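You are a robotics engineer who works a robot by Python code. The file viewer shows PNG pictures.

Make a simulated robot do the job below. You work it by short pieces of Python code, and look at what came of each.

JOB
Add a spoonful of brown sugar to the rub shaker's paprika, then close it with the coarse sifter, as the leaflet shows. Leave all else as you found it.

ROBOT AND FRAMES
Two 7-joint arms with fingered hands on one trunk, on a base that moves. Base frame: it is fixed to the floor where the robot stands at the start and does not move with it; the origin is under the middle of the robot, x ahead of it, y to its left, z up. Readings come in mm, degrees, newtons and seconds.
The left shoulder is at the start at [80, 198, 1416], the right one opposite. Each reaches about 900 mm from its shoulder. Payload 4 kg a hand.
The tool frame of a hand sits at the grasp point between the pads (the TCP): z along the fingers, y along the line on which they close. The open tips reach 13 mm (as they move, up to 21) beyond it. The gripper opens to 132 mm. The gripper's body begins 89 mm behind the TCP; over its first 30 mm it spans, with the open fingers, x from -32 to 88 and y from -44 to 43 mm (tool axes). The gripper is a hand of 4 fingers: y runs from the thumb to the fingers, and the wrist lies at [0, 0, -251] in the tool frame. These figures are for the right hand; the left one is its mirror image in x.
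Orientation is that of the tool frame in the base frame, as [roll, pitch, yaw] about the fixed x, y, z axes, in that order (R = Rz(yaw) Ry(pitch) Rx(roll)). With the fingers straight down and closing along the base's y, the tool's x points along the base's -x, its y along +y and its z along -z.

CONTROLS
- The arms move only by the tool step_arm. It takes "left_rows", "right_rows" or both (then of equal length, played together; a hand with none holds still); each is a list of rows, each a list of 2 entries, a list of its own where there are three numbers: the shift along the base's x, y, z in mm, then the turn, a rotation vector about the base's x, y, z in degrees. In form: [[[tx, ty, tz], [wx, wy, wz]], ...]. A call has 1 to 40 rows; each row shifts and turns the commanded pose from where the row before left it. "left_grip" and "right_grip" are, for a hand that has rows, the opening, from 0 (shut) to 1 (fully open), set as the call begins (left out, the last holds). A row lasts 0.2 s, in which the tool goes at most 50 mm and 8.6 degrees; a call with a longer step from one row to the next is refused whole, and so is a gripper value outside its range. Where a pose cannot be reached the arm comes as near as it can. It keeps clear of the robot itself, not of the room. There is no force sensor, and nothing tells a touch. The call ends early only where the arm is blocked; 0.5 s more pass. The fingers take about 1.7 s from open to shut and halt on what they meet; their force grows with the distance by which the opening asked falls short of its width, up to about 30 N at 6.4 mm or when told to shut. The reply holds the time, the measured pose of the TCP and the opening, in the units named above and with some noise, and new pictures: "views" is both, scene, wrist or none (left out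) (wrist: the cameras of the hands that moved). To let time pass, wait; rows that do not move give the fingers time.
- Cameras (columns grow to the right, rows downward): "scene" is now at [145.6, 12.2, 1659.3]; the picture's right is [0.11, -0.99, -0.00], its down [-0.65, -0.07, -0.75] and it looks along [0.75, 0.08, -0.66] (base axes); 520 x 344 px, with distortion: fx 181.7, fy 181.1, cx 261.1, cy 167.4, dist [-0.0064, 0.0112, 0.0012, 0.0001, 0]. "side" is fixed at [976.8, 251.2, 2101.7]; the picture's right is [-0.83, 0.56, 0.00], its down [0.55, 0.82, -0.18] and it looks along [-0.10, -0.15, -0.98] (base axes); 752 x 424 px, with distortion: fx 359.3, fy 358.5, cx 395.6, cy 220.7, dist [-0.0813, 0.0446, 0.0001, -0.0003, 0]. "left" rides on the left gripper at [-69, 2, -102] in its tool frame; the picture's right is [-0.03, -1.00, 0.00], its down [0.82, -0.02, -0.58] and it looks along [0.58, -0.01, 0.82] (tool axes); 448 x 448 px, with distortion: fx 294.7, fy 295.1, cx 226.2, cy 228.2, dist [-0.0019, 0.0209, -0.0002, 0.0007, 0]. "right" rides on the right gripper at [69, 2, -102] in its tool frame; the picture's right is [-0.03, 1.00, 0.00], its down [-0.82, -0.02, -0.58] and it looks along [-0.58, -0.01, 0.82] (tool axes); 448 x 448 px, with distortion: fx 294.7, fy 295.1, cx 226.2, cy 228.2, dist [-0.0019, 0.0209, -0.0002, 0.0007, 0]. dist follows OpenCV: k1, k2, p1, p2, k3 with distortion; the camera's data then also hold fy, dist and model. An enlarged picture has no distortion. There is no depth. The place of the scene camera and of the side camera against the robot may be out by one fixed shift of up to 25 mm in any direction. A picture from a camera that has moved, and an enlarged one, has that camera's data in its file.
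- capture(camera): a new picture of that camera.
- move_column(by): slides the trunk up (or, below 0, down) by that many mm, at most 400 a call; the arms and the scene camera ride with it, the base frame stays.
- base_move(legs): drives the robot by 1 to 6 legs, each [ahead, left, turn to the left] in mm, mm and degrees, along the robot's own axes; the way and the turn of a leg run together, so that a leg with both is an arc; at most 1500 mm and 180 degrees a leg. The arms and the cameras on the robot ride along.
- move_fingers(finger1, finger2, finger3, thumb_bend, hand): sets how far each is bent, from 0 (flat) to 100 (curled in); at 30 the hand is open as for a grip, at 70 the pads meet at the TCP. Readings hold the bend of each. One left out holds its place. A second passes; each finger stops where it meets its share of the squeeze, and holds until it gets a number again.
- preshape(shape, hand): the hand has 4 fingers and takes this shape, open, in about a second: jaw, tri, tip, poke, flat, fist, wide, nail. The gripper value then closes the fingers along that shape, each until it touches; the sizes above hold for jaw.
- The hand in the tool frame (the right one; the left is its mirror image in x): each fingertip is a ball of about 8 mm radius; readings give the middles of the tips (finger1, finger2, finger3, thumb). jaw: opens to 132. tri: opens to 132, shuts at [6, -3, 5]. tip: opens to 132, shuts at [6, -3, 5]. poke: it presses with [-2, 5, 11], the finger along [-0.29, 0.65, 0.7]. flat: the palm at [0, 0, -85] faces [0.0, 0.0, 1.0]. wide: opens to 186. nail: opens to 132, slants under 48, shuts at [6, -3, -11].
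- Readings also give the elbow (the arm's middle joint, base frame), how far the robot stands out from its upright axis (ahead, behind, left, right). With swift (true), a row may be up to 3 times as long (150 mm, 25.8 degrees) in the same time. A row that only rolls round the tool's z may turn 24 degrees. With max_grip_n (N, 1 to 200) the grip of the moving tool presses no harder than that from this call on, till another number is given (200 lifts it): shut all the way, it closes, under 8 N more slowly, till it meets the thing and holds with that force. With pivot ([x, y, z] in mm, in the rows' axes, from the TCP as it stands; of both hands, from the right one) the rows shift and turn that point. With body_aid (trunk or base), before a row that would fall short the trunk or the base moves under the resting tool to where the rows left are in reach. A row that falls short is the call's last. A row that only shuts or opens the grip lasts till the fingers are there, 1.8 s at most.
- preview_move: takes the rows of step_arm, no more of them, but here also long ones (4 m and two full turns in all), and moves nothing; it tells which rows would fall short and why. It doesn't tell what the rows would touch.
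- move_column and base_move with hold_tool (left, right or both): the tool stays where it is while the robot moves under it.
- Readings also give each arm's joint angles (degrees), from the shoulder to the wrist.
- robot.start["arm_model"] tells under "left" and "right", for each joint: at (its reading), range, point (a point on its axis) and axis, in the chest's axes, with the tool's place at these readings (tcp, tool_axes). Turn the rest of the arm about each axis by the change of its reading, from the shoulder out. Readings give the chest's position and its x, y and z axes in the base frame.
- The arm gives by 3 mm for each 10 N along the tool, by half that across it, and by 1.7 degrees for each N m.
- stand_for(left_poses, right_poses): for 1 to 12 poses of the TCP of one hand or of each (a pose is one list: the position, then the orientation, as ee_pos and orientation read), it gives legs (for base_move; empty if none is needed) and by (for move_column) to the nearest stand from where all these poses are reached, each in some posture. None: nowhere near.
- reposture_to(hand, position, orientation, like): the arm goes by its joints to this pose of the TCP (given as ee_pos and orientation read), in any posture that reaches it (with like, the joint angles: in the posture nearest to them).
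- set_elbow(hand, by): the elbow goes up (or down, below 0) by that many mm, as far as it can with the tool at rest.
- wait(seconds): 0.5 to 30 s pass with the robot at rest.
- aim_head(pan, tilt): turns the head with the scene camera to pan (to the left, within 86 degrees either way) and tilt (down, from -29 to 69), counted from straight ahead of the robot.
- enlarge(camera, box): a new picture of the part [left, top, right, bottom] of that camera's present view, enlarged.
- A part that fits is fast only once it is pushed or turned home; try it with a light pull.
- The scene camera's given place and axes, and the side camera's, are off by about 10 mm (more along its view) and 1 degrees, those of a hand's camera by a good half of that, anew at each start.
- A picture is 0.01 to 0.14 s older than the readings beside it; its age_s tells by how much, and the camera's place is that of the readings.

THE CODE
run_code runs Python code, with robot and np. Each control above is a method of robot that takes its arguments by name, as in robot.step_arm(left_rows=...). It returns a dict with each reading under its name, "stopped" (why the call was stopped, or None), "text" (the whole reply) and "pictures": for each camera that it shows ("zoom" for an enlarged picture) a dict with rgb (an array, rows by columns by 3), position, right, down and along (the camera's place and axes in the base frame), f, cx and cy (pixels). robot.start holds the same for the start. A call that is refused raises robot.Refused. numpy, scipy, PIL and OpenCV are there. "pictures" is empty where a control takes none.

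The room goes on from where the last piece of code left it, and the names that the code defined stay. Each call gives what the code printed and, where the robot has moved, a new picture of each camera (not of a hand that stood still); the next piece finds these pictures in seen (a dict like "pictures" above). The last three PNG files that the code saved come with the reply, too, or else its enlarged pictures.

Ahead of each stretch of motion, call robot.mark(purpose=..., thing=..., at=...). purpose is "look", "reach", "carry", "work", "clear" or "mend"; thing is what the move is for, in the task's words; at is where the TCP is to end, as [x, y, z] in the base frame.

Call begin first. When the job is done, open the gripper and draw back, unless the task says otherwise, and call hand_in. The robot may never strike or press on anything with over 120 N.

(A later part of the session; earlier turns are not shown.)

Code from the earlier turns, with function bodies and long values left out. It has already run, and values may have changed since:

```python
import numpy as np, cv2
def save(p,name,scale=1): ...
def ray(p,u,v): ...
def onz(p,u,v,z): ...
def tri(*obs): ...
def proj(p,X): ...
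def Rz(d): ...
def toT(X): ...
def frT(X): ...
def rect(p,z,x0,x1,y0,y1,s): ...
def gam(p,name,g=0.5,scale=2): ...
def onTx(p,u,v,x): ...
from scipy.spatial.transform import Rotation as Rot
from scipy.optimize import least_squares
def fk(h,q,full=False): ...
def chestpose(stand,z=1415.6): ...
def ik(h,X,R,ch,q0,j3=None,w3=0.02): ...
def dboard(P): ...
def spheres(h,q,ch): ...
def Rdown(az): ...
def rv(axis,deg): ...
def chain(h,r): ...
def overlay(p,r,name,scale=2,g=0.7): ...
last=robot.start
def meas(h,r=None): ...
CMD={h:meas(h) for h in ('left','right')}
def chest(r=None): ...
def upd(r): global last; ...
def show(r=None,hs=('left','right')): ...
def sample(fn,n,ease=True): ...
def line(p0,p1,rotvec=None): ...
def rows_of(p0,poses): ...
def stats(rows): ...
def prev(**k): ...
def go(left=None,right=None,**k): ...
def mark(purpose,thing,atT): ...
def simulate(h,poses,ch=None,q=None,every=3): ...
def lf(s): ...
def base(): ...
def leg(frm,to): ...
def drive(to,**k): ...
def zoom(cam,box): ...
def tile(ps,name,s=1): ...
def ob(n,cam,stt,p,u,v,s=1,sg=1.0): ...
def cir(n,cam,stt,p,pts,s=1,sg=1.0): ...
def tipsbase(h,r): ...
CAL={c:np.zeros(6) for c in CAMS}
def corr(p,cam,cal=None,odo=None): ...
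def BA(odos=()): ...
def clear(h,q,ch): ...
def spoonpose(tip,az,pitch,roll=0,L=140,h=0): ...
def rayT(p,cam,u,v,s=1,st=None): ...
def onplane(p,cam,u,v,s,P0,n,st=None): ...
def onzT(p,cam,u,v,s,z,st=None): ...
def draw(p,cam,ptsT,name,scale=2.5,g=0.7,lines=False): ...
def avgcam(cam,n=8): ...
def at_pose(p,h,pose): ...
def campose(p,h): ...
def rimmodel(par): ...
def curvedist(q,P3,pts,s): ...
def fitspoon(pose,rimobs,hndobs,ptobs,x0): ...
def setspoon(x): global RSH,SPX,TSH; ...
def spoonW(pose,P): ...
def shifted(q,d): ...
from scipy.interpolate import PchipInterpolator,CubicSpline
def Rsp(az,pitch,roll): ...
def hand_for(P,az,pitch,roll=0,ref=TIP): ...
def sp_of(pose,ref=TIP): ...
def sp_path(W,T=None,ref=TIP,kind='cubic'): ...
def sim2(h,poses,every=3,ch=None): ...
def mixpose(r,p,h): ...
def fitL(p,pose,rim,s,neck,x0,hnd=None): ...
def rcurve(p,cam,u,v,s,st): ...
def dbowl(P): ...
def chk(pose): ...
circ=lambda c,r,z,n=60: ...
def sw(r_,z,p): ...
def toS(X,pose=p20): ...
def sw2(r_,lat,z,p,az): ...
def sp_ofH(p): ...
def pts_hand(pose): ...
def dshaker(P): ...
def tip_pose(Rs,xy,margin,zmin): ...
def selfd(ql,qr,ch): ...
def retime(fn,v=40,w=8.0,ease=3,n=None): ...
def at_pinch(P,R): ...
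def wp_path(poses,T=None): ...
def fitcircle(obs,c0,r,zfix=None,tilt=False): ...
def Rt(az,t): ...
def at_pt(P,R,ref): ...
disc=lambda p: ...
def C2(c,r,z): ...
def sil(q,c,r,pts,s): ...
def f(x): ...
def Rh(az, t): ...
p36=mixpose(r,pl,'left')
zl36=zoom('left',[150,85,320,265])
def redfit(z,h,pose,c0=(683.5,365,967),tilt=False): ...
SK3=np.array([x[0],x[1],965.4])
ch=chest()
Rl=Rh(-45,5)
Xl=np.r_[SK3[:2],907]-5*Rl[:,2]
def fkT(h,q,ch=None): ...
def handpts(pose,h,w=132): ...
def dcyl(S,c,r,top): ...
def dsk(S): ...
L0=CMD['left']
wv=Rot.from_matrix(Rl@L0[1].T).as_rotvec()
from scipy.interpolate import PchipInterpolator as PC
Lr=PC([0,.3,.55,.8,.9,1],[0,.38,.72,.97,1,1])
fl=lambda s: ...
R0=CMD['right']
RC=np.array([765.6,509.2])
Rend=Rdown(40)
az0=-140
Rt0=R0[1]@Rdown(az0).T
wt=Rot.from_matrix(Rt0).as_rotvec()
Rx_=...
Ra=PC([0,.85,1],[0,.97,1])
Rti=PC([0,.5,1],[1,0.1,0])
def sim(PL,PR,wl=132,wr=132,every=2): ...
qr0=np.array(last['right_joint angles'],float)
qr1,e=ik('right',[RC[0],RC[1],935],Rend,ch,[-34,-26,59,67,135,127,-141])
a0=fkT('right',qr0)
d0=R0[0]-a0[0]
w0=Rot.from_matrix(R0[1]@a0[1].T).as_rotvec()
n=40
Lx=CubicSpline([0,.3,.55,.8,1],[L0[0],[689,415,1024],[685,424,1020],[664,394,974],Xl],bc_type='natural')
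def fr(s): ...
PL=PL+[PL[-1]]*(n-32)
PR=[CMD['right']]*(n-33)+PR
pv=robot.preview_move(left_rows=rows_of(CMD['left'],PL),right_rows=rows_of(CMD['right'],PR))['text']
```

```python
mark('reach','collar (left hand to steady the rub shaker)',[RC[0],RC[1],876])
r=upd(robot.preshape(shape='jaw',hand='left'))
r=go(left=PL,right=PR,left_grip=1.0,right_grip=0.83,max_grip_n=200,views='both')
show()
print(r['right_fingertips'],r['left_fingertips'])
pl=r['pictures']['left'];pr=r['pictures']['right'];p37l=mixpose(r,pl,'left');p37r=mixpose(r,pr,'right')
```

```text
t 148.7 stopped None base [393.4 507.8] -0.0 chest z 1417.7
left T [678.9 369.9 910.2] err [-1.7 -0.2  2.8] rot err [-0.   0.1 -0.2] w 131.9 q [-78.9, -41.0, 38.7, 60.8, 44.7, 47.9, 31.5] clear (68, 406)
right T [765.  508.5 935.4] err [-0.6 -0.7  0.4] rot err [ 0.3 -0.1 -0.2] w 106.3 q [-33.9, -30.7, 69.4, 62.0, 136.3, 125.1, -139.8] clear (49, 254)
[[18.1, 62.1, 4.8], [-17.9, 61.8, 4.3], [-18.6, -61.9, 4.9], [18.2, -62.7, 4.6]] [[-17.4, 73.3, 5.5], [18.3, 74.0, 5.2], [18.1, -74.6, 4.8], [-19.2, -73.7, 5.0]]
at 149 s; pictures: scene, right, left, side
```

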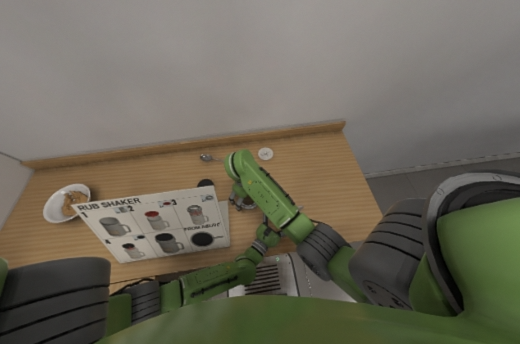

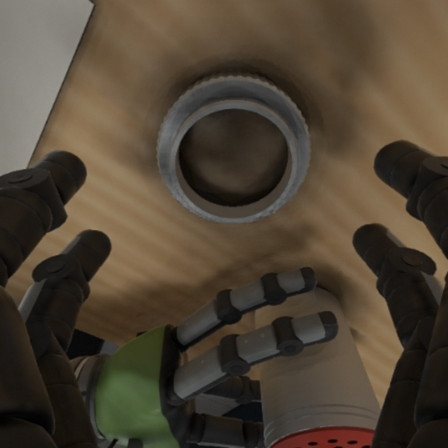

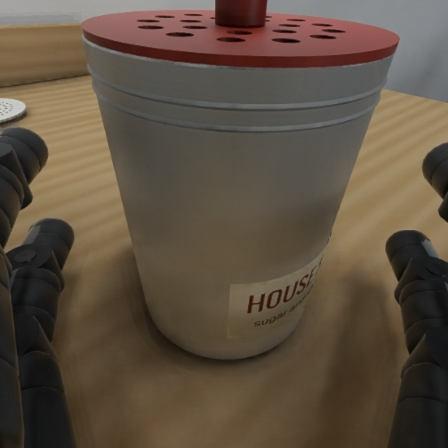

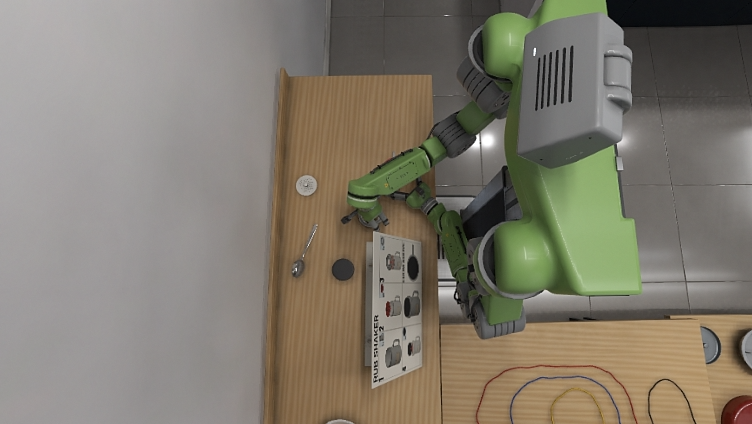

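```python
zl37=zoom('left',[60,0,420,360]);zr37=zoom('right',[145,60,325,240])
ptsL=np.vstack([circ(SK3[:2],37.9,967),circ(SK3[:2],38.1,861.5)])
draw(at_pose(zl37,'left',p37l),'left',ptsL,'a.png',2.0)
draw(at_pose(zr37,'right',p37r),'right',np.vstack([circ(RC,34.2,887),circ(RC,42.5,875),circ(RC,42.5,861)]),'b.png',2.0)
zr37f=zoom('right',[0,0,448,448])
T4=np.array(r['right_fingertips']);pose=campose(zr37f,'right');C=pose[0]+T4@pose[1].T
q=corr(zr37f,'right');cp=toT(q['position']);pts=[]
for c in C:
    d=c-cp;d/=np.linalg.norm(d);u=np.cross(d,[0,0,1]);u/=np.linalg.norm(u);v=np.cross(d,u)
    pts+=[c+8*(np.cos(a)*u+np.sin(a)*v) for a in np.linspace(0,6.283,16,endpoint=False)]
draw(zr37f,'right',pts,'c.png',2.5,0.5)
print(zr37f['rgb'].shape,CAL)
```

```text
(448, 448, 3) {'scene': array([ 8.9,  2. , -8.8, -1. , -0.4,  0.6]), 'side': array([-0.2,  3.4, -6.3, -0.4, -0.2, -0.2]), 'left': array([-1.5,  4.7, 14.2, -0.1, -0.4, -0.8]), 'right': array([-1.1,  2.5,  3.9, -0.2, -0.2,  0.1]), 'shift': array([-2.5, -2.4,  8.5])}
at 149 s; pictures: a.png, b.png, c.png
```

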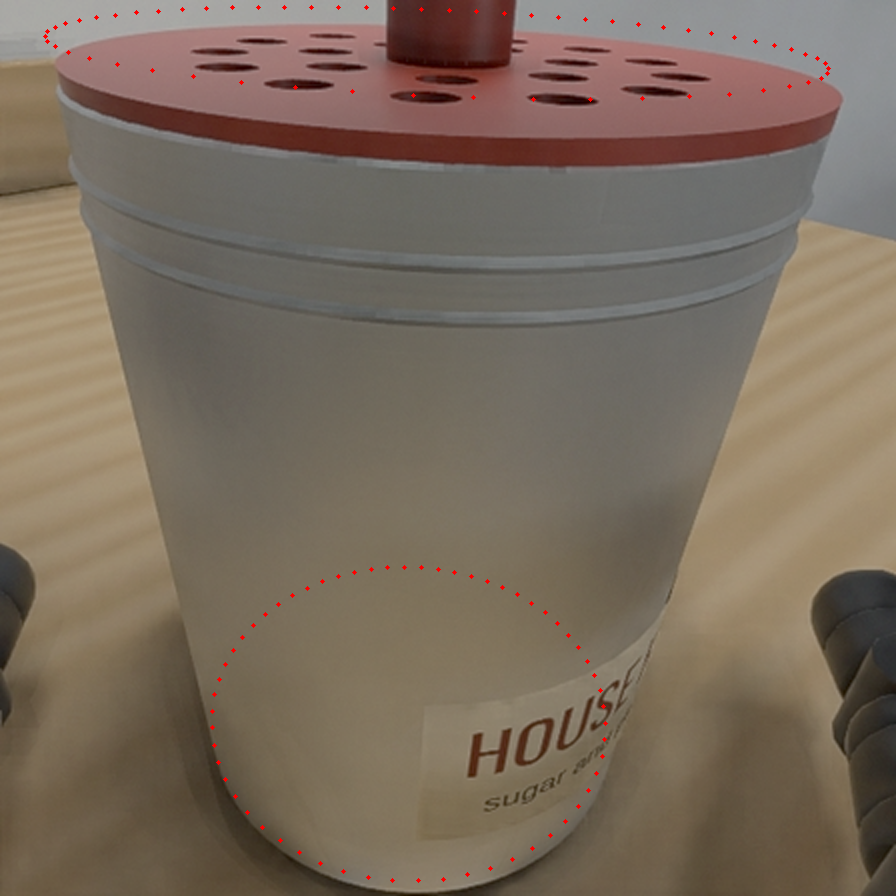

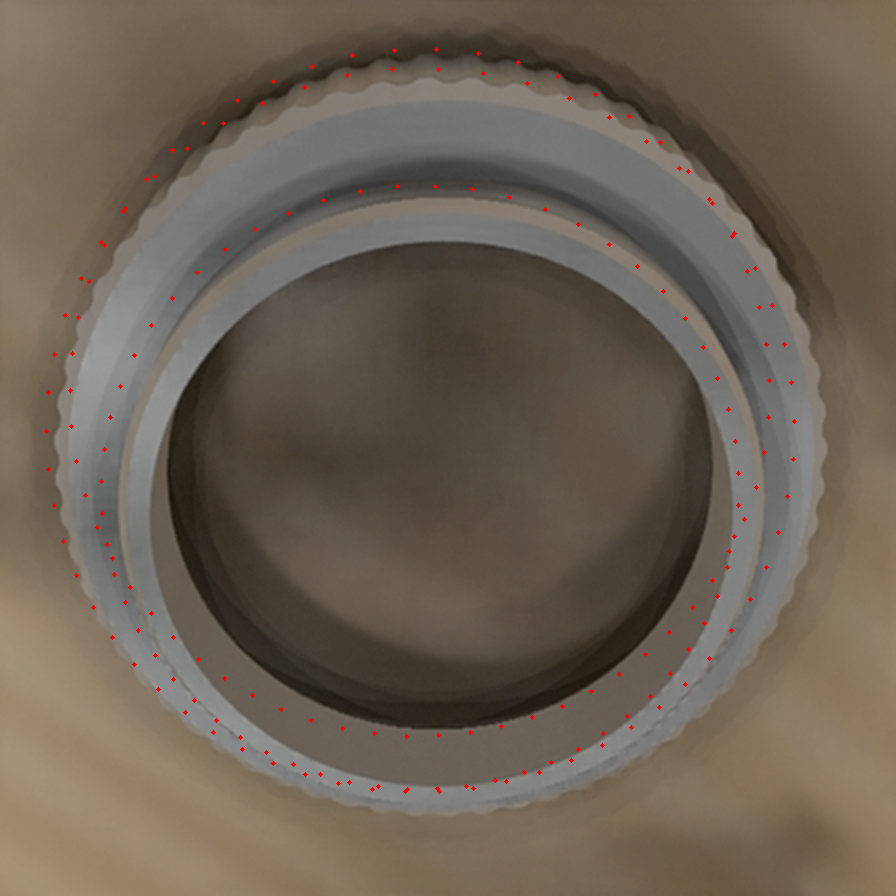

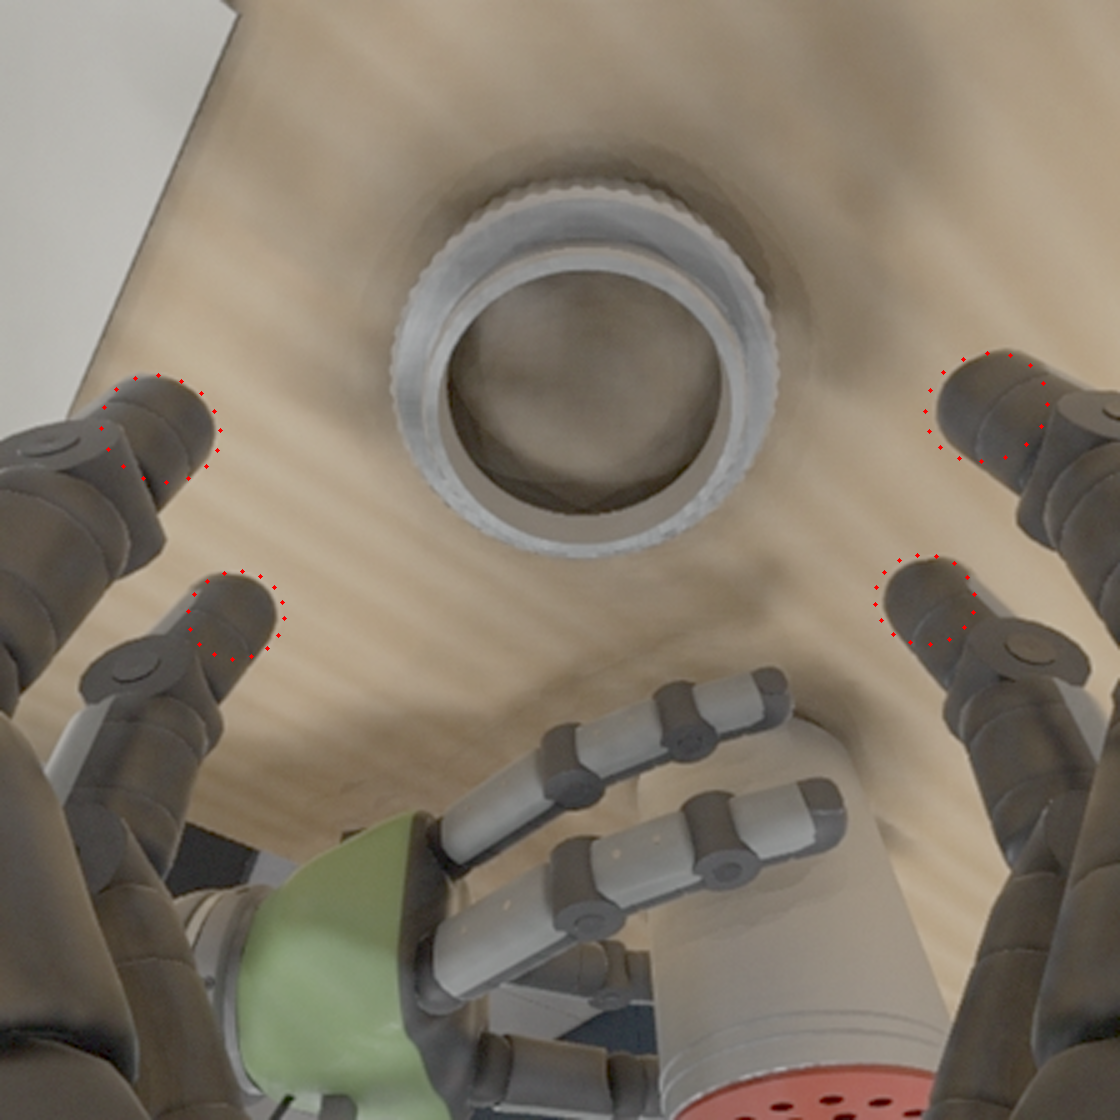

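```python
def fitr(q,pts,s,c0,r0,z):
    def f(x):
        P=circ(x[:2],x[2],z,120);return curvedist(q,np.vstack([P,P[:1]]),pts,s)
    o=least_squares(f,np.r_[c0[:2],r0]);print('z',z,o.x,'res',o.fun);return o.x
CAL2=dict(CAL);CAL2['right']=CAL['right']+np.array([0,0,2.5,0,0,0])
for cal in(CAL,CAL2):
    q=corr(at_pose(zr37,'right',p37r),'right',cal)
    fitr(q,[(440,241),(150,515),(732,520),(440,787)],2,RC,31,887)
    fitr(q,[(440,197),(118,500),(765,500)],2,RC,34,886)
    fitr(q,[(440,100),(68,435),(813,440)],2,RC,41,877)
    fitr(q,[(440,78),(56,440),(826,440),(440,815)],2,RC,42.5,875.5)
    print(onzT(at_pose(zr37,'right',p37r),'right',440,55,2,861))
q=corr(at_pose(zl37,'left',p37l),'left')
x=fitcircle([(q,[(55,70),(843,103),(500,139),(250,124),(700,134),(300,29),(600,37),(120,101),(800,122)],2)],[684,366,967],37.9)
print('in left tool',(x[:3]-p37l[0])@p37l[1], p37l[0],p37r[0])
xb=fitr(q,[(425,890),(300,862),(550,847),(232,790),(603,770)],2,SK3,37,863)
print('in left tool',(np.r_[xb[:2],863]-p37l[0])@p37l[1])
```

```text
z 887 [765.2 505.9  31.5] res [-0.  0.  0. -0.]
z 886 [765.3 506.   35.2] res [ 0.  0. -0.]
z 877 [765.2 506.   42.3] res [-0. -0. -0.]
z 875.5 [765.4 506.   43.9] res [ 0.  -0.1 -0.1  0.1]
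[799.8 533.5 861. ]
z 887 [764.7 505.6  31.1] res [-0.  0.  0. -0.]
z 886 [764.9 505.7  34.7] res [ 0. -0.  0.]
z 877 [764.7 505.6  41.8] res [ 0. -0. -0.]
z 875.5 [764.9 505.7  43.3] res [ 0.  -0.1 -0.   0.1]
[799.8 533.5 861. ]
[681.7 367.4 965.    0.    0. ] res [ 0.1 -0.1  0.1 -0.3  0.3  0.4 -0.3 -0.2  0.1]
in left tool [-55.3   1.   -0.8] [678.  369.5 909.9] [765.3 509.1 935.4]
z 863 [681.  368.6  36.8] res [ 0.2 -0.3  0.   0.1 -0.1]
in left tool [46.5  1.6  7. ]
at 149 s; pictures: none, as the robot has not moved
```

```python
L0=CMD['left'];R0=CMD['right']
L1=(L0[0]+L0[1]@np.array([0,1.3,-1.0])+[0,0,-2.5],L0[1])
R1=(R0[0]+np.array([-0.3,-3.0,877.5-935.4]),R0[1])
PR=sample(line(R0,R1),7,0.4);PL=[line(L0,L1)(0.6)]+[L1]*6
r=go(left=PL,right=PR,left_grip=0.0,right_grip=0.83,views='both')
show()
print(r['right_fingertips'],r['left_fingertips'])
pl=r['pictures']['left'];pr=r['pictures']['right'];p38l=mixpose(r,pl,'left');p38r=mixpose(r,pr,'right')
zl38=zoom('left',[60,0,420,360]);gam(zl38,'a.png',0.7,1.8)
zr38=zoom('right',[40,40,420,420]);gam(zr38,'b.png',0.6,2.5)
```

```text
t 151.2 stopped None base [393.4 507.8] -0.0 chest z 1417.6
left T [679.8 371.3 907.6] err [-1.  -0.4  2.6] rot err [-0.   0.1 -0.1] w 78.6 q [-78.8, -40.7, 38.3, 60.7, 44.3, 48.0, 31.9] clear (67, 405)
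right T [764.7 506.7 877.8] err [-0.6  0.5  0.7] rot err [ 0.2  0.1 -0. ] w 106.3 q [-33.6, -26.7, 59.8, 60.3, 142.5, 114.3, -134.0] clear (48, 254)
[[18.1, 62.1, 4.8], [-17.9, 61.8, 4.3], [-18.6, -61.9, 4.9], [18.2, -62.7, 4.6]] [[-17.9, 47.7, 6.0], [18.0, 45.5, 4.2], [17.9, -44.1, 5.2], [-18.8, -46.9, 4.7]]
at 151 s; pictures: scene, right, left, side, a.png, b.png
```

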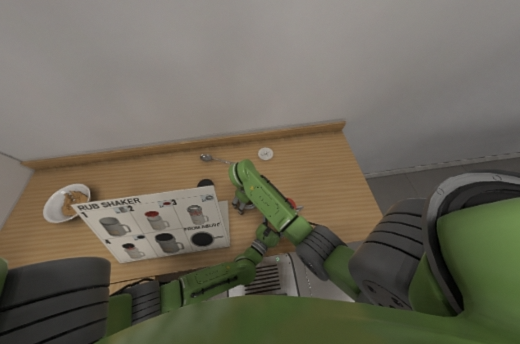

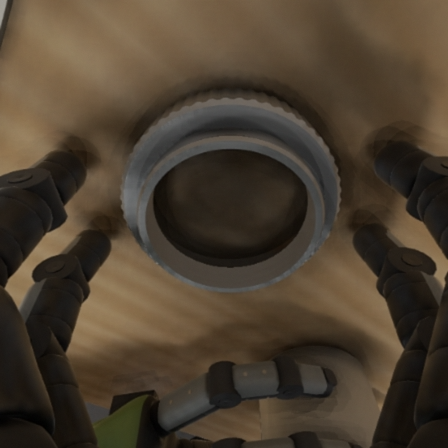

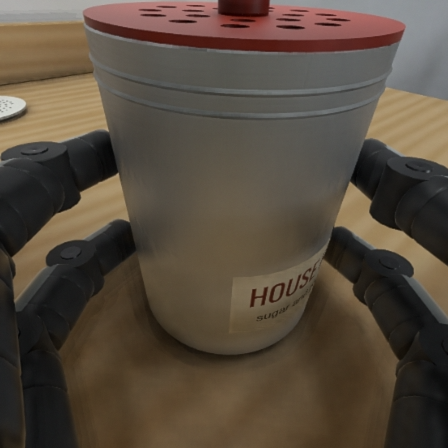

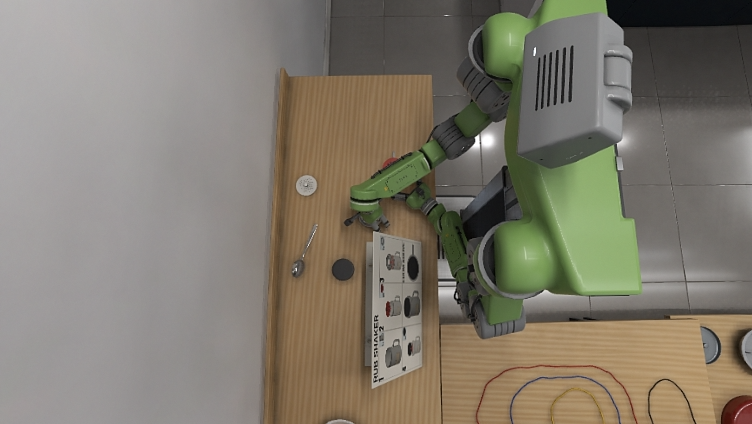

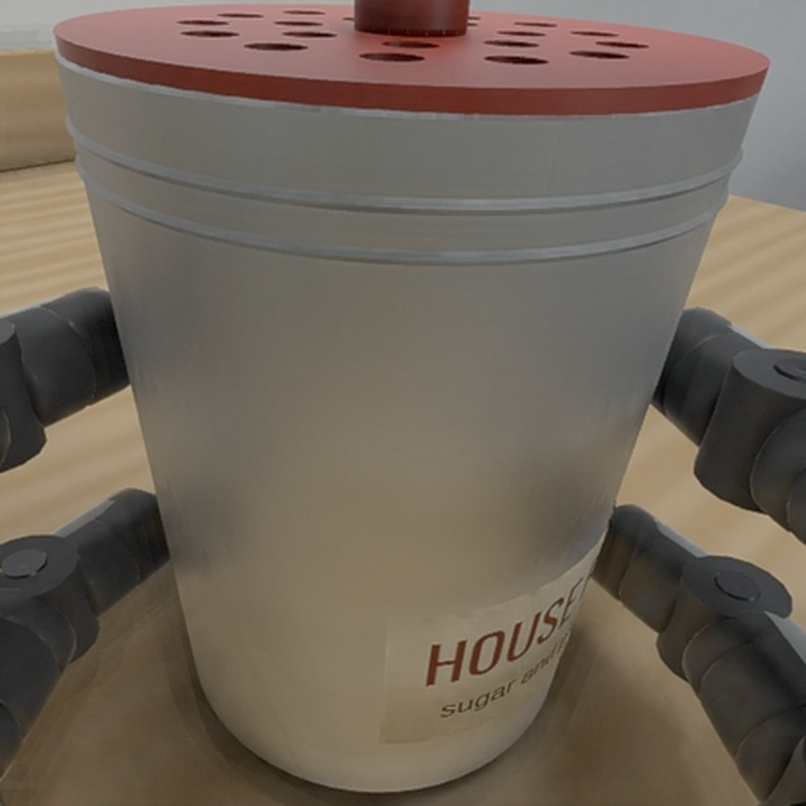

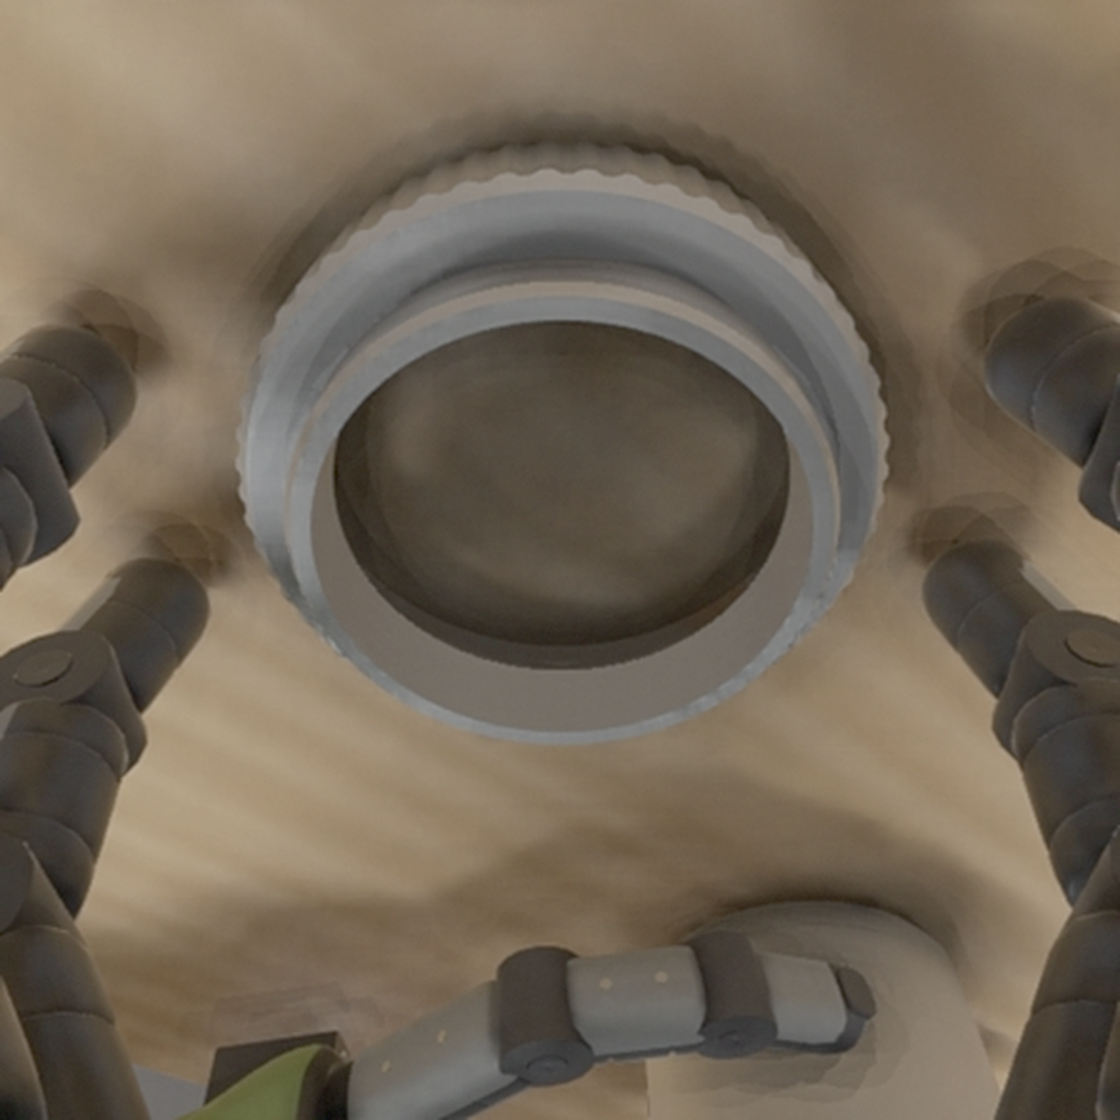

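```python
for cal in(CAL,CAL2):
    qa=corr(at_pose(zr37,'right',p37r),'right',cal);qb=corr(at_pose(zr38,'right',p38r),'right',cal)
    pa=[(440,241),(150,515),(732,520),(440,787)];pb=[(562,320),(313,525),(815,520),(562,732)]
    def f(x):
        P=circ(x[:2],x[3],x[2],120);P=np.vstack([P,P[:1]]);return np.r_[curvedist(qa,P,pa,2),curvedist(qb,P,pb,2.5)]
    o=least_squares(f,[765,506,887,31]);print(o.x,o.fun)
    x=fitcircle([(qb,pb,2.5)],[765,506,887],o.x[3]);print('tool',(x[:3]-p38r[0])@p38r[1],p38r[0])
    x=fitr(qb,[(562,170),(238,470),(889,440)],2.5,RC,43,875.5)
    d=np.r_[x[:2]+x[2]*p38r[1][:2,0]]
    print(onplane if False else '',[ (z,np.round(np.linalg.norm(onzT(at_pose(zr38,'right',p38r),'right',562,143,2.5,z)[:2]-x[:2]),1)) for z in(859,861,863)])
```

```text
[766.3 506.8 890.4  30.8] [-0.1 -0.2  0.  -0.   0.2  0.1 -0.1  0.1]
[766.2 506.6 890.1   0.    0. ] res [ 0. -0. -0.  0.]
tool [  1.3   0.5 -12.4] [764.9 506.2 877.7]
z 875.5 [764.5 505.3  44.4] res [-0.  0.  0.]
 [(859, np.float64(44.2)), (861, np.float64(44.6)), (863, np.float64(44.9))]
[765.2 505.9 888.3  30.8] [-0.1 -0.2  0.  -0.   0.2  0.1 -0.1  0.1]
[765.1 505.7 888.1   0.    0. ] res [ 0. -0. -0.  0.]
tool [ -0.1   0.5 -10.4] [764.9 506.2 877.7]
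z 875.5 [764.4 505.2  43.6] res [0. 0. 0.]
 [(859, np.float64(44.4)), (861, np.float64(44.7)), (863, np.float64(45.1))]
at 151 s; pictures: none, as the robot has not moved
```

```python
R0=CMD['right'];R1=(R0[0]+np.array([0,-0.4,-1.5]),R0[1])
r=go(right=[R1,R1,R1,R1],right_grip=0.0,views='wrist')
show(hs=('right',));print(r['right_fingertips'])
pr=r['pictures']['right'];p39r=mixpose(r,pr,'right')
zr39=zoom('right',[40,40,420,420]);gam(zr39,'b.png',0.6,2.5)
```

```text
t 152.7 stopped None base [393.4 507.8] -0.0 chest z 1417.7
right T [765.9 506.1 875.8] err [0.6 0.3 0.2] rot err [ 0.2  0.1 -0.1] w 82.3 q [-33.6, -26.5, 59.4, 60.2, 142.7, 113.8, -133.8] clear (48, 254)
[[18.0, 46.7, 5.0], [-17.4, 47.4, 5.7], [-17.2, -46.7, 4.5], [17.5, -50.8, 5.2]]
at 153 s; pictures: scene, right, left, side, b.png
```

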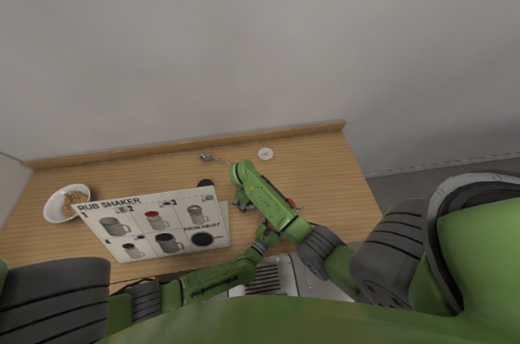

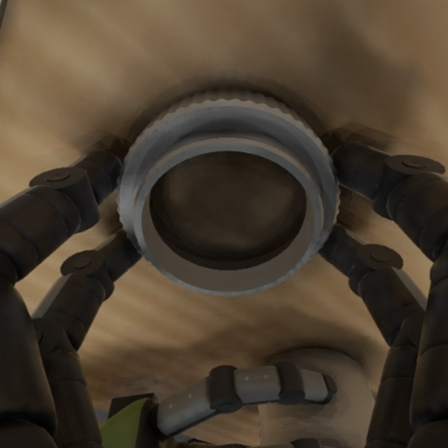

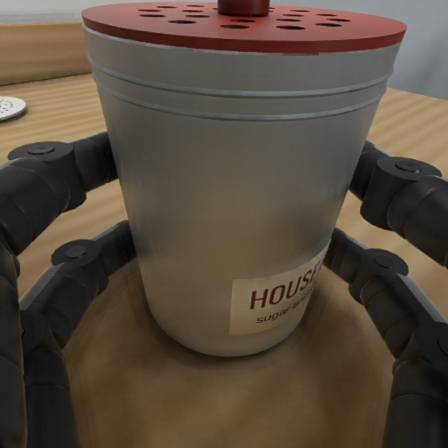

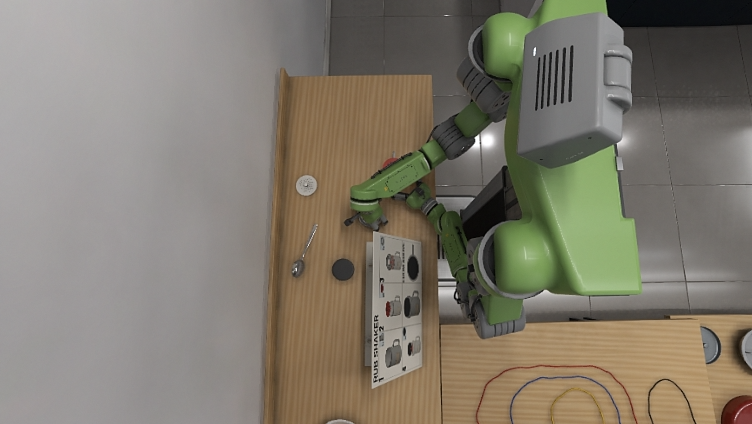

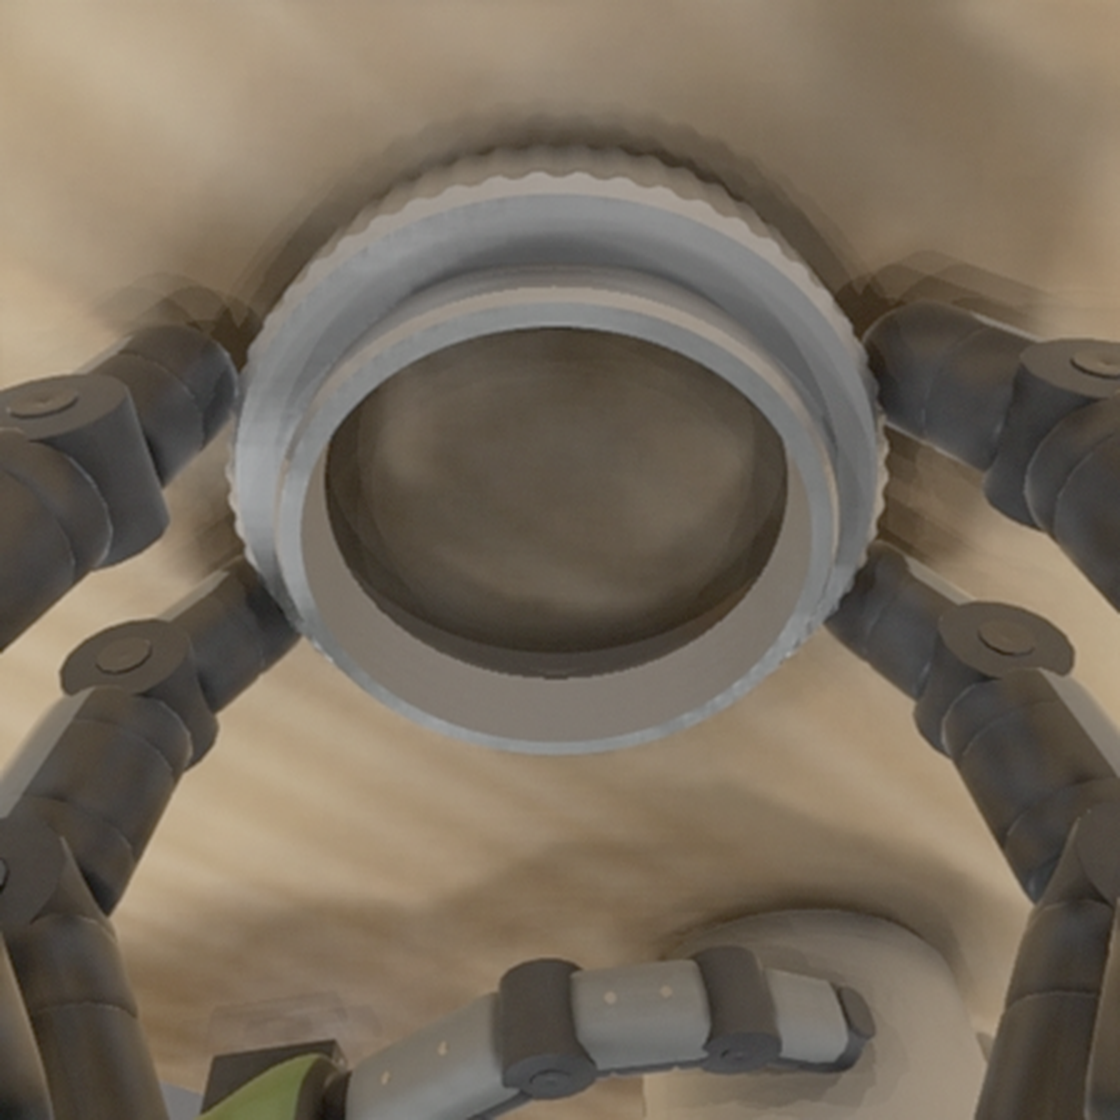

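```python
CAL['right']=CAL2['right']
qb=corr(at_pose(zr39,'right',p39r),'right')
x=fitcircle([(qb,[(557,326),(301,535),(813,525),(557,742)],2.5)],[765,506,887],30.8);CT=(x[:3]-p39r[0])@p39r[1];print('tool',CT)
zl39=zoom('left',[60,0,420,360]);gam(zl39,'a.png',0.7,2.0)
print(r['left_fingertips'],r['left_gripper_width'],meas('left')[0])
R0=CMD['right'];SKr=np.array([682.5,366.0])
tgt=np.r_[SKr-(R0[1]@CT)[:2],992.0]
fn=wp_path([R0,(R0[0]+[-2,-3,45],R0[1]),(np.array([745,470,990.]),R0[1]),(np.array([708,402,1024.]),R0[1]),(tgt+[3,4,22],R0[1]),(tgt,R0[1])])
PR=[R0]+retime(fn,v=25,ease=4)
sim(None,PR,78,85);prev(right=PR)
```

```text
[765.8 507.  888.2   0.    0. ] res [ 0.1 -0.1 -0.1  0.1]
tool [  0.1  -0.4 -12.6]
[[-18.0, 44.0, 5.2], [17.5, 42.4, 4.6], [17.5, -40.4, 5.0], [-19.1, -41.8, 5.1]] 67.0 [679.9 370.9 907.7]
0 L [681. 372. 905.] [-78, -43, 45, 53, 41, 49, 35] 0 64 -4 R [765. 506. 876.] [-33, -25, 56, 64, 141, 116, -135] 0 48 89 82 (56, 33) 62
2 L [681. 372. 905.] [-78, -43, 45, 53, 41, 49, 35] 0 64 -4 R [765. 506. 887.] [-33, -25, 57, 65, 140, 118, -137] 0 49 84 83 (62, 33) 63
4 L [681. 372. 905.] [-78, -43, 45, 53, 41, 49, 35] 0 64 -4 R [763. 503. 922.] [-33, -27, 60, 68, 135, 127, -142] 0 55 73 80 (76, 33) 59
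6 L [681. 372. 905.] [-78, -43, 45, 53, 41, 49, 35] 0 64 -4 R [755. 488. 964.] [-32, -32, 66, 74, 128, 138, -150] 0 67 63 64 (81, 33) 53
8 L [681. 372. 905.] [-78, -43, 45, 53, 41, 49, 35] 0 64 -4 R [741. 461. 999.] [-29, -39, 72, 80, 120, 148, -161] 0 86 73 44 (73, 33) 55
10 L [681. 372. 905.] [-78, -43, 45, 53, 41, 49, 35] 0 64 -4 R [ 722.  425. 1019.] [-24, -50, 78, 86, 117, 152, -169] 0 112 107 39 (66, 33) 33
12 L [681. 372. 905.] [-78, -43, 45, 53, 41, 49, 35] 0 64 -4 R [ 697.  386. 1024.] [-18, -63, 83, 91, 122, 145, -170] 0 146 142 40 (60, 33) 28
14 L [681. 372. 905.] [-78, -43, 45, 53, 41, 49, 35] 0 64 -4 R [ 683.  367. 1003.] [-15, -64, 77, 97, 126, 141, -170] 0 165 162 23 (50, 33) 24
16 L [681. 372. 905.] [-78, -43, 45, 53, 41, 49, 35] 0 64 -4 R [683. 366. 992.] [-15, -64, 75, 96, 128, 137, -167] 0 166 163 13 (45, 33) 21
[(17, np.float64(23.0), np.float64(0.0))]
every row is in reach
right fingertips at the last pose, as now bent (base frame): [[794.0, -115.0, 987.0], [759.0, -119.0, 987.0], [748.0, -28.0, 987.0], [784.0, -22.0, 987.0]]
at 153 s; pictures: scene, side, a.png
```

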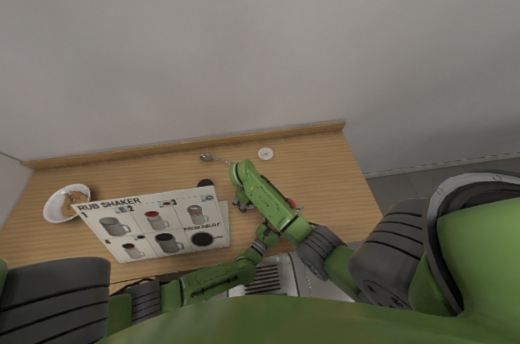

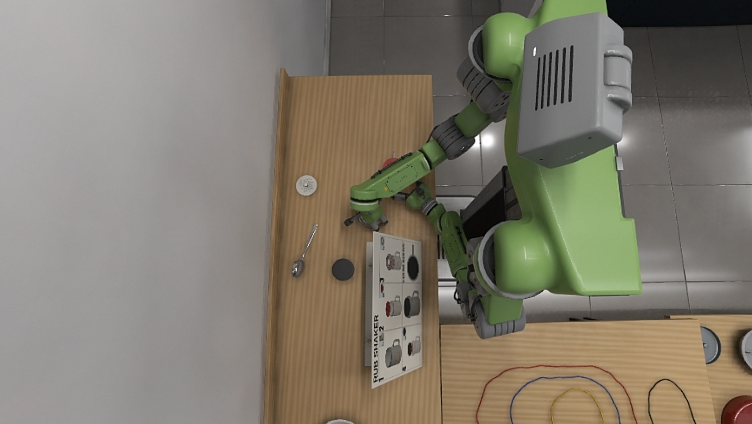

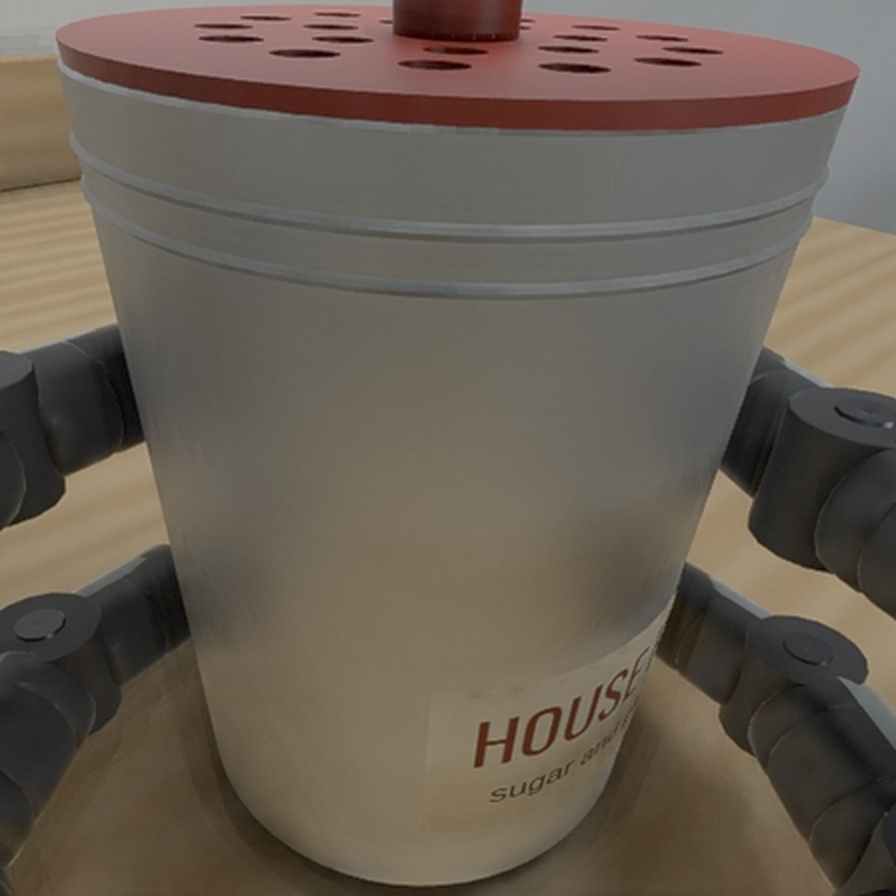

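```python
Ra_=Rz(-6)@R0[1];Rb_=Rz(-10)@R0[1]
fn=wp_path([R0,(R0[0]+[-2,-3,45],R0[1]),(np.array([745,470,990.]),Ra_),(np.array([708,402,1024.]),Rb_),(tgt+[3,4,22],Rb_),(tgt,Rb_)])
PR=[R0,R0]+retime(fn,v=25,ease=4)
mark('carry','collar',np.r_[tgt[:2],968])
r=go(right=PR,views='both')
show();print(r['right_fingertips'],r['left_fingertips'])
pr=r['pictures']['right'];p40r=mixpose(r,pr,'right')
zr40=zoom('right',[90,60,370,340]);gam(zr40,'b.png',0.6,2.5)
zl40=zoom('left',[40,0,440,200]);gam(zl40,'a.png',0.7,2.5)
```

```text
t 157.1 stopped None base [393.4 507.8] -0.0 chest z 1414.3
left T [677.8 369.2 908.5] err [-3.  -2.5  3.5] rot err [-0.   0.  -0.1] w 66.9 q [-78.8, -42.6, 41.8, 58.7, 43.9, 48.2, 32.1] clear (67, 405)
right T [680.6 366.6 992.7] err [-2.1  0.9  0.7] rot err [0.  0.1 0.1] w 69.9 q [-14.8, -63.4, 74.7, 97.0, 127.0, 139.0, -158.6] clear (175, 330)
[[17.5, 42.9, 5.3], [-17.6, 41.7, 4.7], [-17.6, -44.2, 4.5], [18.8, -44.3, 4.7]] [[-18.0, 44.0, 5.2], [17.5, 42.4, 4.6], [17.5, -40.4, 5.0], [-19.1, -41.8, 5.1]]
at 157 s; pictures: scene, right, side, b.png, a.png
```

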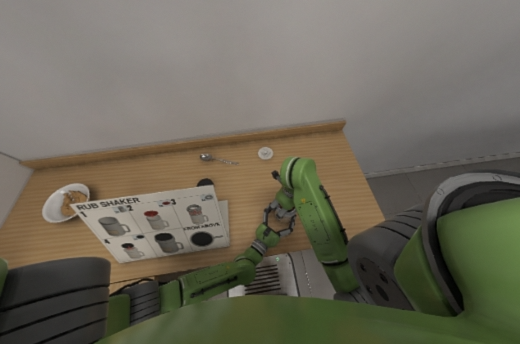

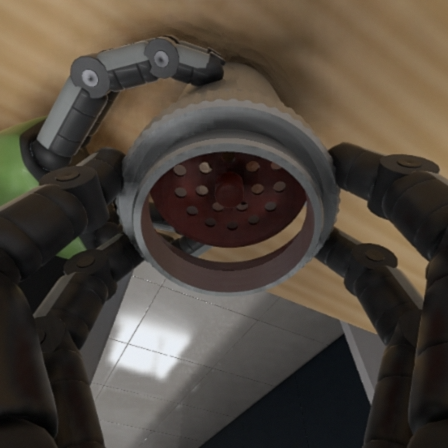

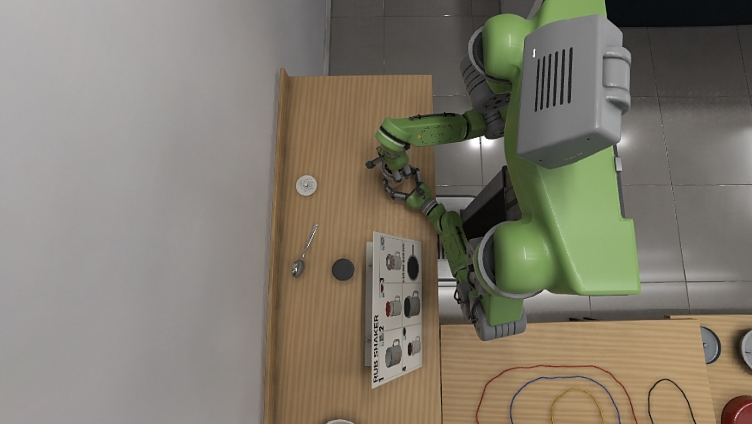

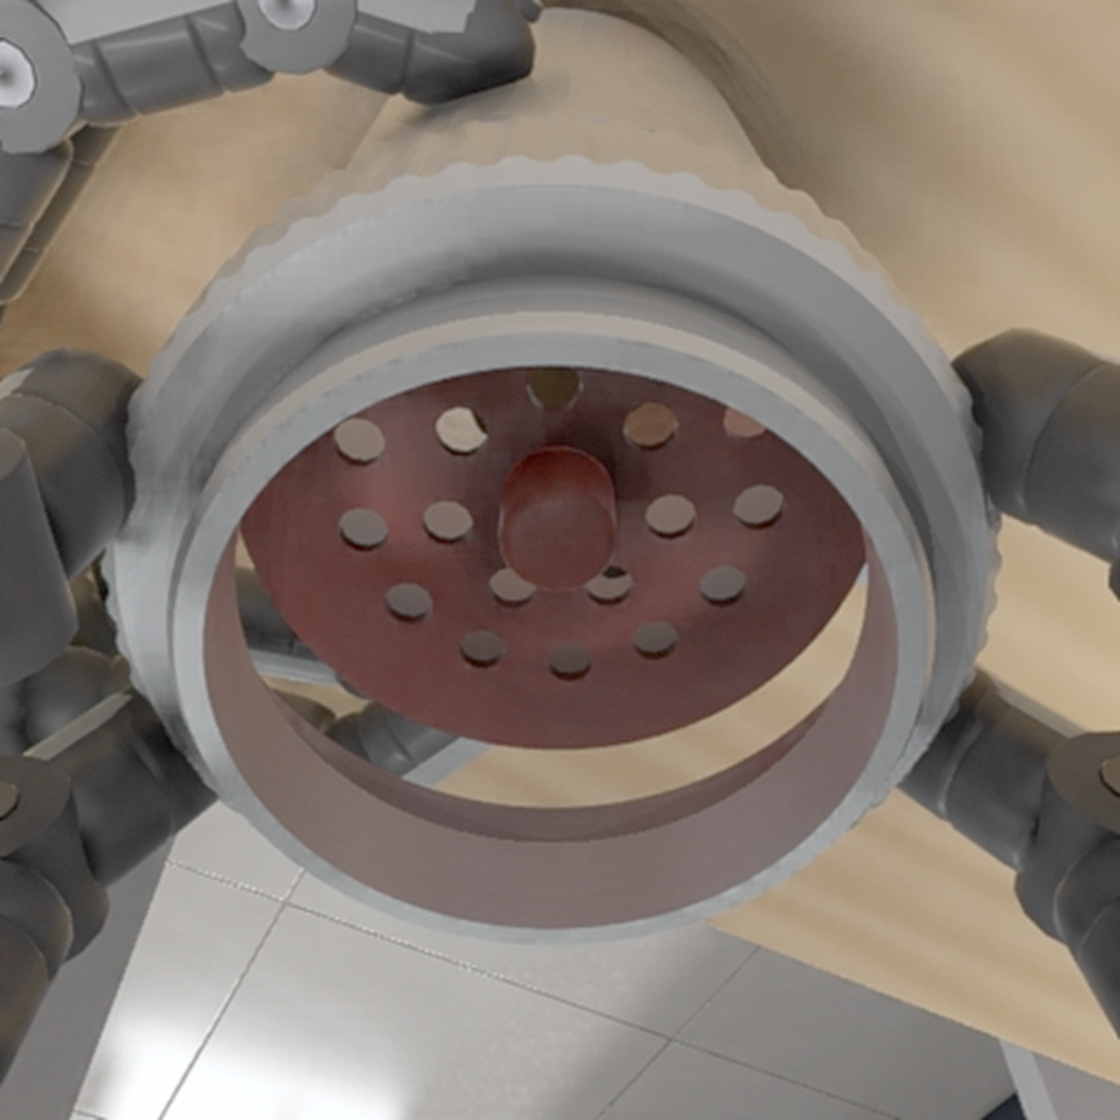

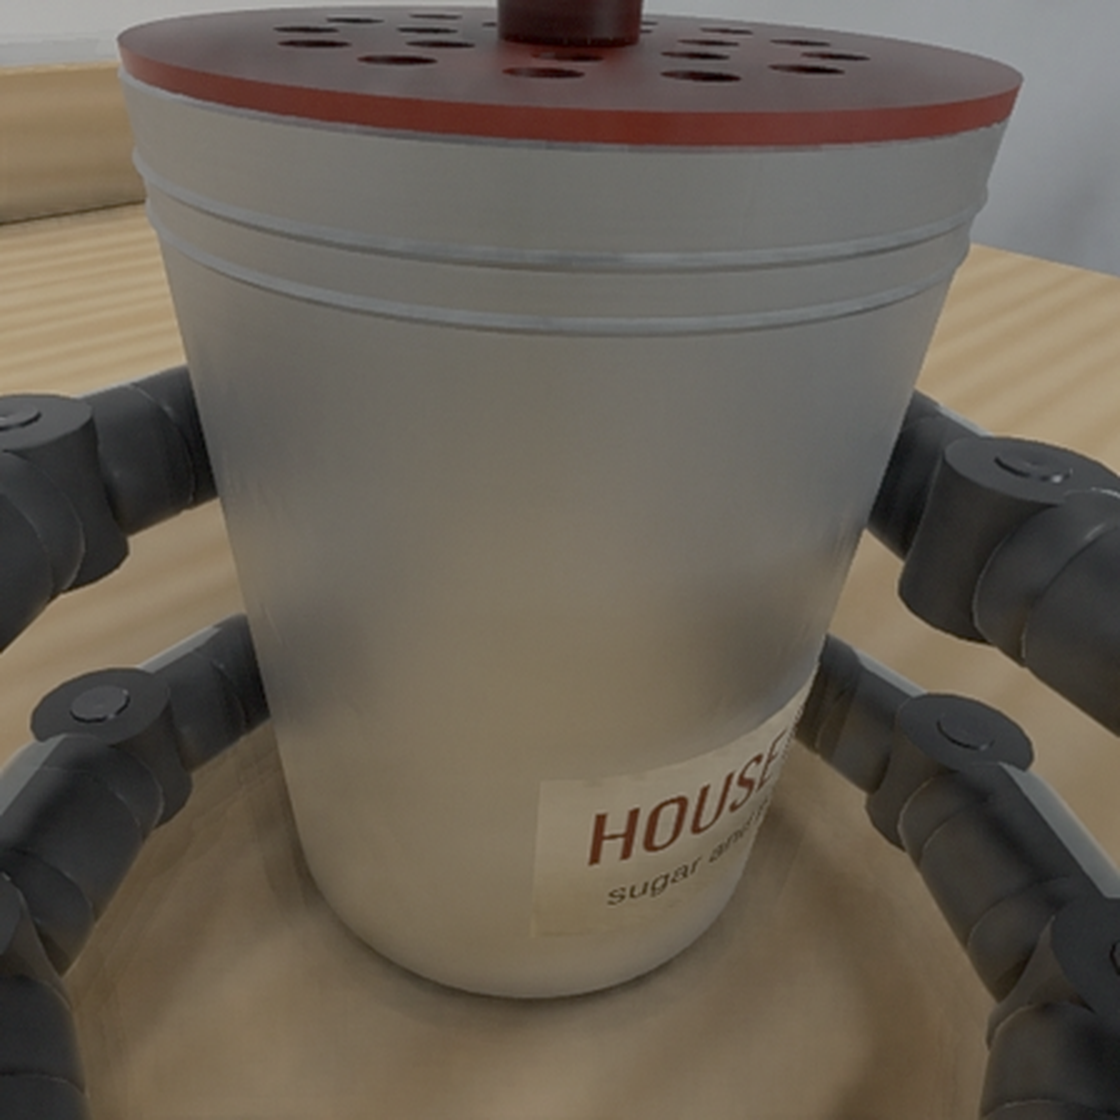

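```python
qb=corr(at_pose(zr40,'right',p40r),'right')
xc=fitcircle([(qb,[(555,366),(204,650),(897,640),(560,928),(260,490),(850,485),(300,833),(810,830)],2.5)],[681,366,1005],30.8)
xc=fitcircle([(qb,[(555,366),(204,650),(897,640),(560,928)],2.5)],[681,366,1005],30.8);print('tool',(xc[:3]-p40r[0])@p40r[1])
dp=[(565,749),(400,707),(300,636),(250,560),(720,703),(820,621),(862,560)]
xd=fitcircle([(qb,dp,2.5)],[681,366,967],37.9);print('tool',(xd[:3]-p40r[0])@p40r[1])
xd=fitcircle([(qb,dp,2.5)],[681,366,967],37.9,zfix=967);print('tool',(xd[:3]-p40r[0])@p40r[1])
# hole ring radius from the left picture
ql_=corr(at_pose(zl36,'left',p36),'left')
o=fitr(ql_,[(338,360),(440,354),(532,395),(588,467),(597,551),(562,628),(494,681),(409,702),(322,688),(250,643),(207,572),(206,488),(252,411)],1.8,SK3,23,966.8)
hp=[(360,440),(363,527),(409,602),(481,648),(570,660),(655,638),(723,583),(758,505)]
xh=fitcircle([(qb,hp,2.5)],[681,366,967],o[2]);print('tool',(xh[:3]-p40r[0])@p40r[1])
xh=fitcircle([(qb,hp,2.5)],[681,366,967],o[2],zfix=967);print('tool',(xh[:3]-p40r[0])@p40r[1])
for zz in (977,978,979):
    print(zz,[round(np.linalg.norm(onzT(at_pose(zr40,'right',p40r),'right',u,v,2.5,zz)[:2]-xc[:2]),1) for u,v in[(560,808),(430,788),(700,780)]])
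for zz in (989,991,993):
    print(zz,[round(np.linalg.norm(onzT(at_pose(zr40,'right',p40r),'right',u,v,2.5,zz)[:2]-xc[:2]),1) for u,v in[(560,842)]])
```

```text
[ 681.2  367.1 1004.5    0.     0. ] res [ 0.5 -0.2  0.3 -0.2 -0.1 -0.6  0.2  0.2]
[ 680.7  367.1 1004.6    0.     0. ] res [ 0.  -0.  -0.   0.1]
tool [ -0.1  -0.8 -12.7]
[681.9 367.2 966.6   0.    0. ] res [-0.5  0.3 -0.  -0.   0.2  0.2 -0.2]
tool [ 1.  -0.2 25.3]
[682.3 367.4 967.    0.    0. ] res [-0.5  0.3 -0.   0.1  0.2  0.3 -0.1]
tool [ 1.5 -0.2 24.8]
z 966.8 [684.1 366.6  23.4] res [-0.  -0.1  0.1  0.   0.  -0.  -0.  -0.   0.   0.  -0.   0.   0.1]
[681.5 366.7 966.6   0.    0. ] res [-0.   0.   0.  -0.1  0.1  0.   0.  -0. ]
tool [ 0.4  0.1 25.2]
[681.8 366.8 967.    0.    0. ] res [ 0.1  0.1  0.  -0.1  0.   0.   0.   0.1]
tool [ 0.7  0.1 24.8]
977 [np.float64(38.7), np.float64(38.5), np.float64(38.8)]
978 [np.float64(37.8), np.float64(37.6), np.float64(38.0)]
979 [np.float64(36.9), np.float64(36.8), np.float64(37.1)]
989 [np.float64(33.2)]
991 [np.float64(31.3)]
993 [np.float64(29.4)]
at 157 s; pictures: none, as the robot has not moved
```

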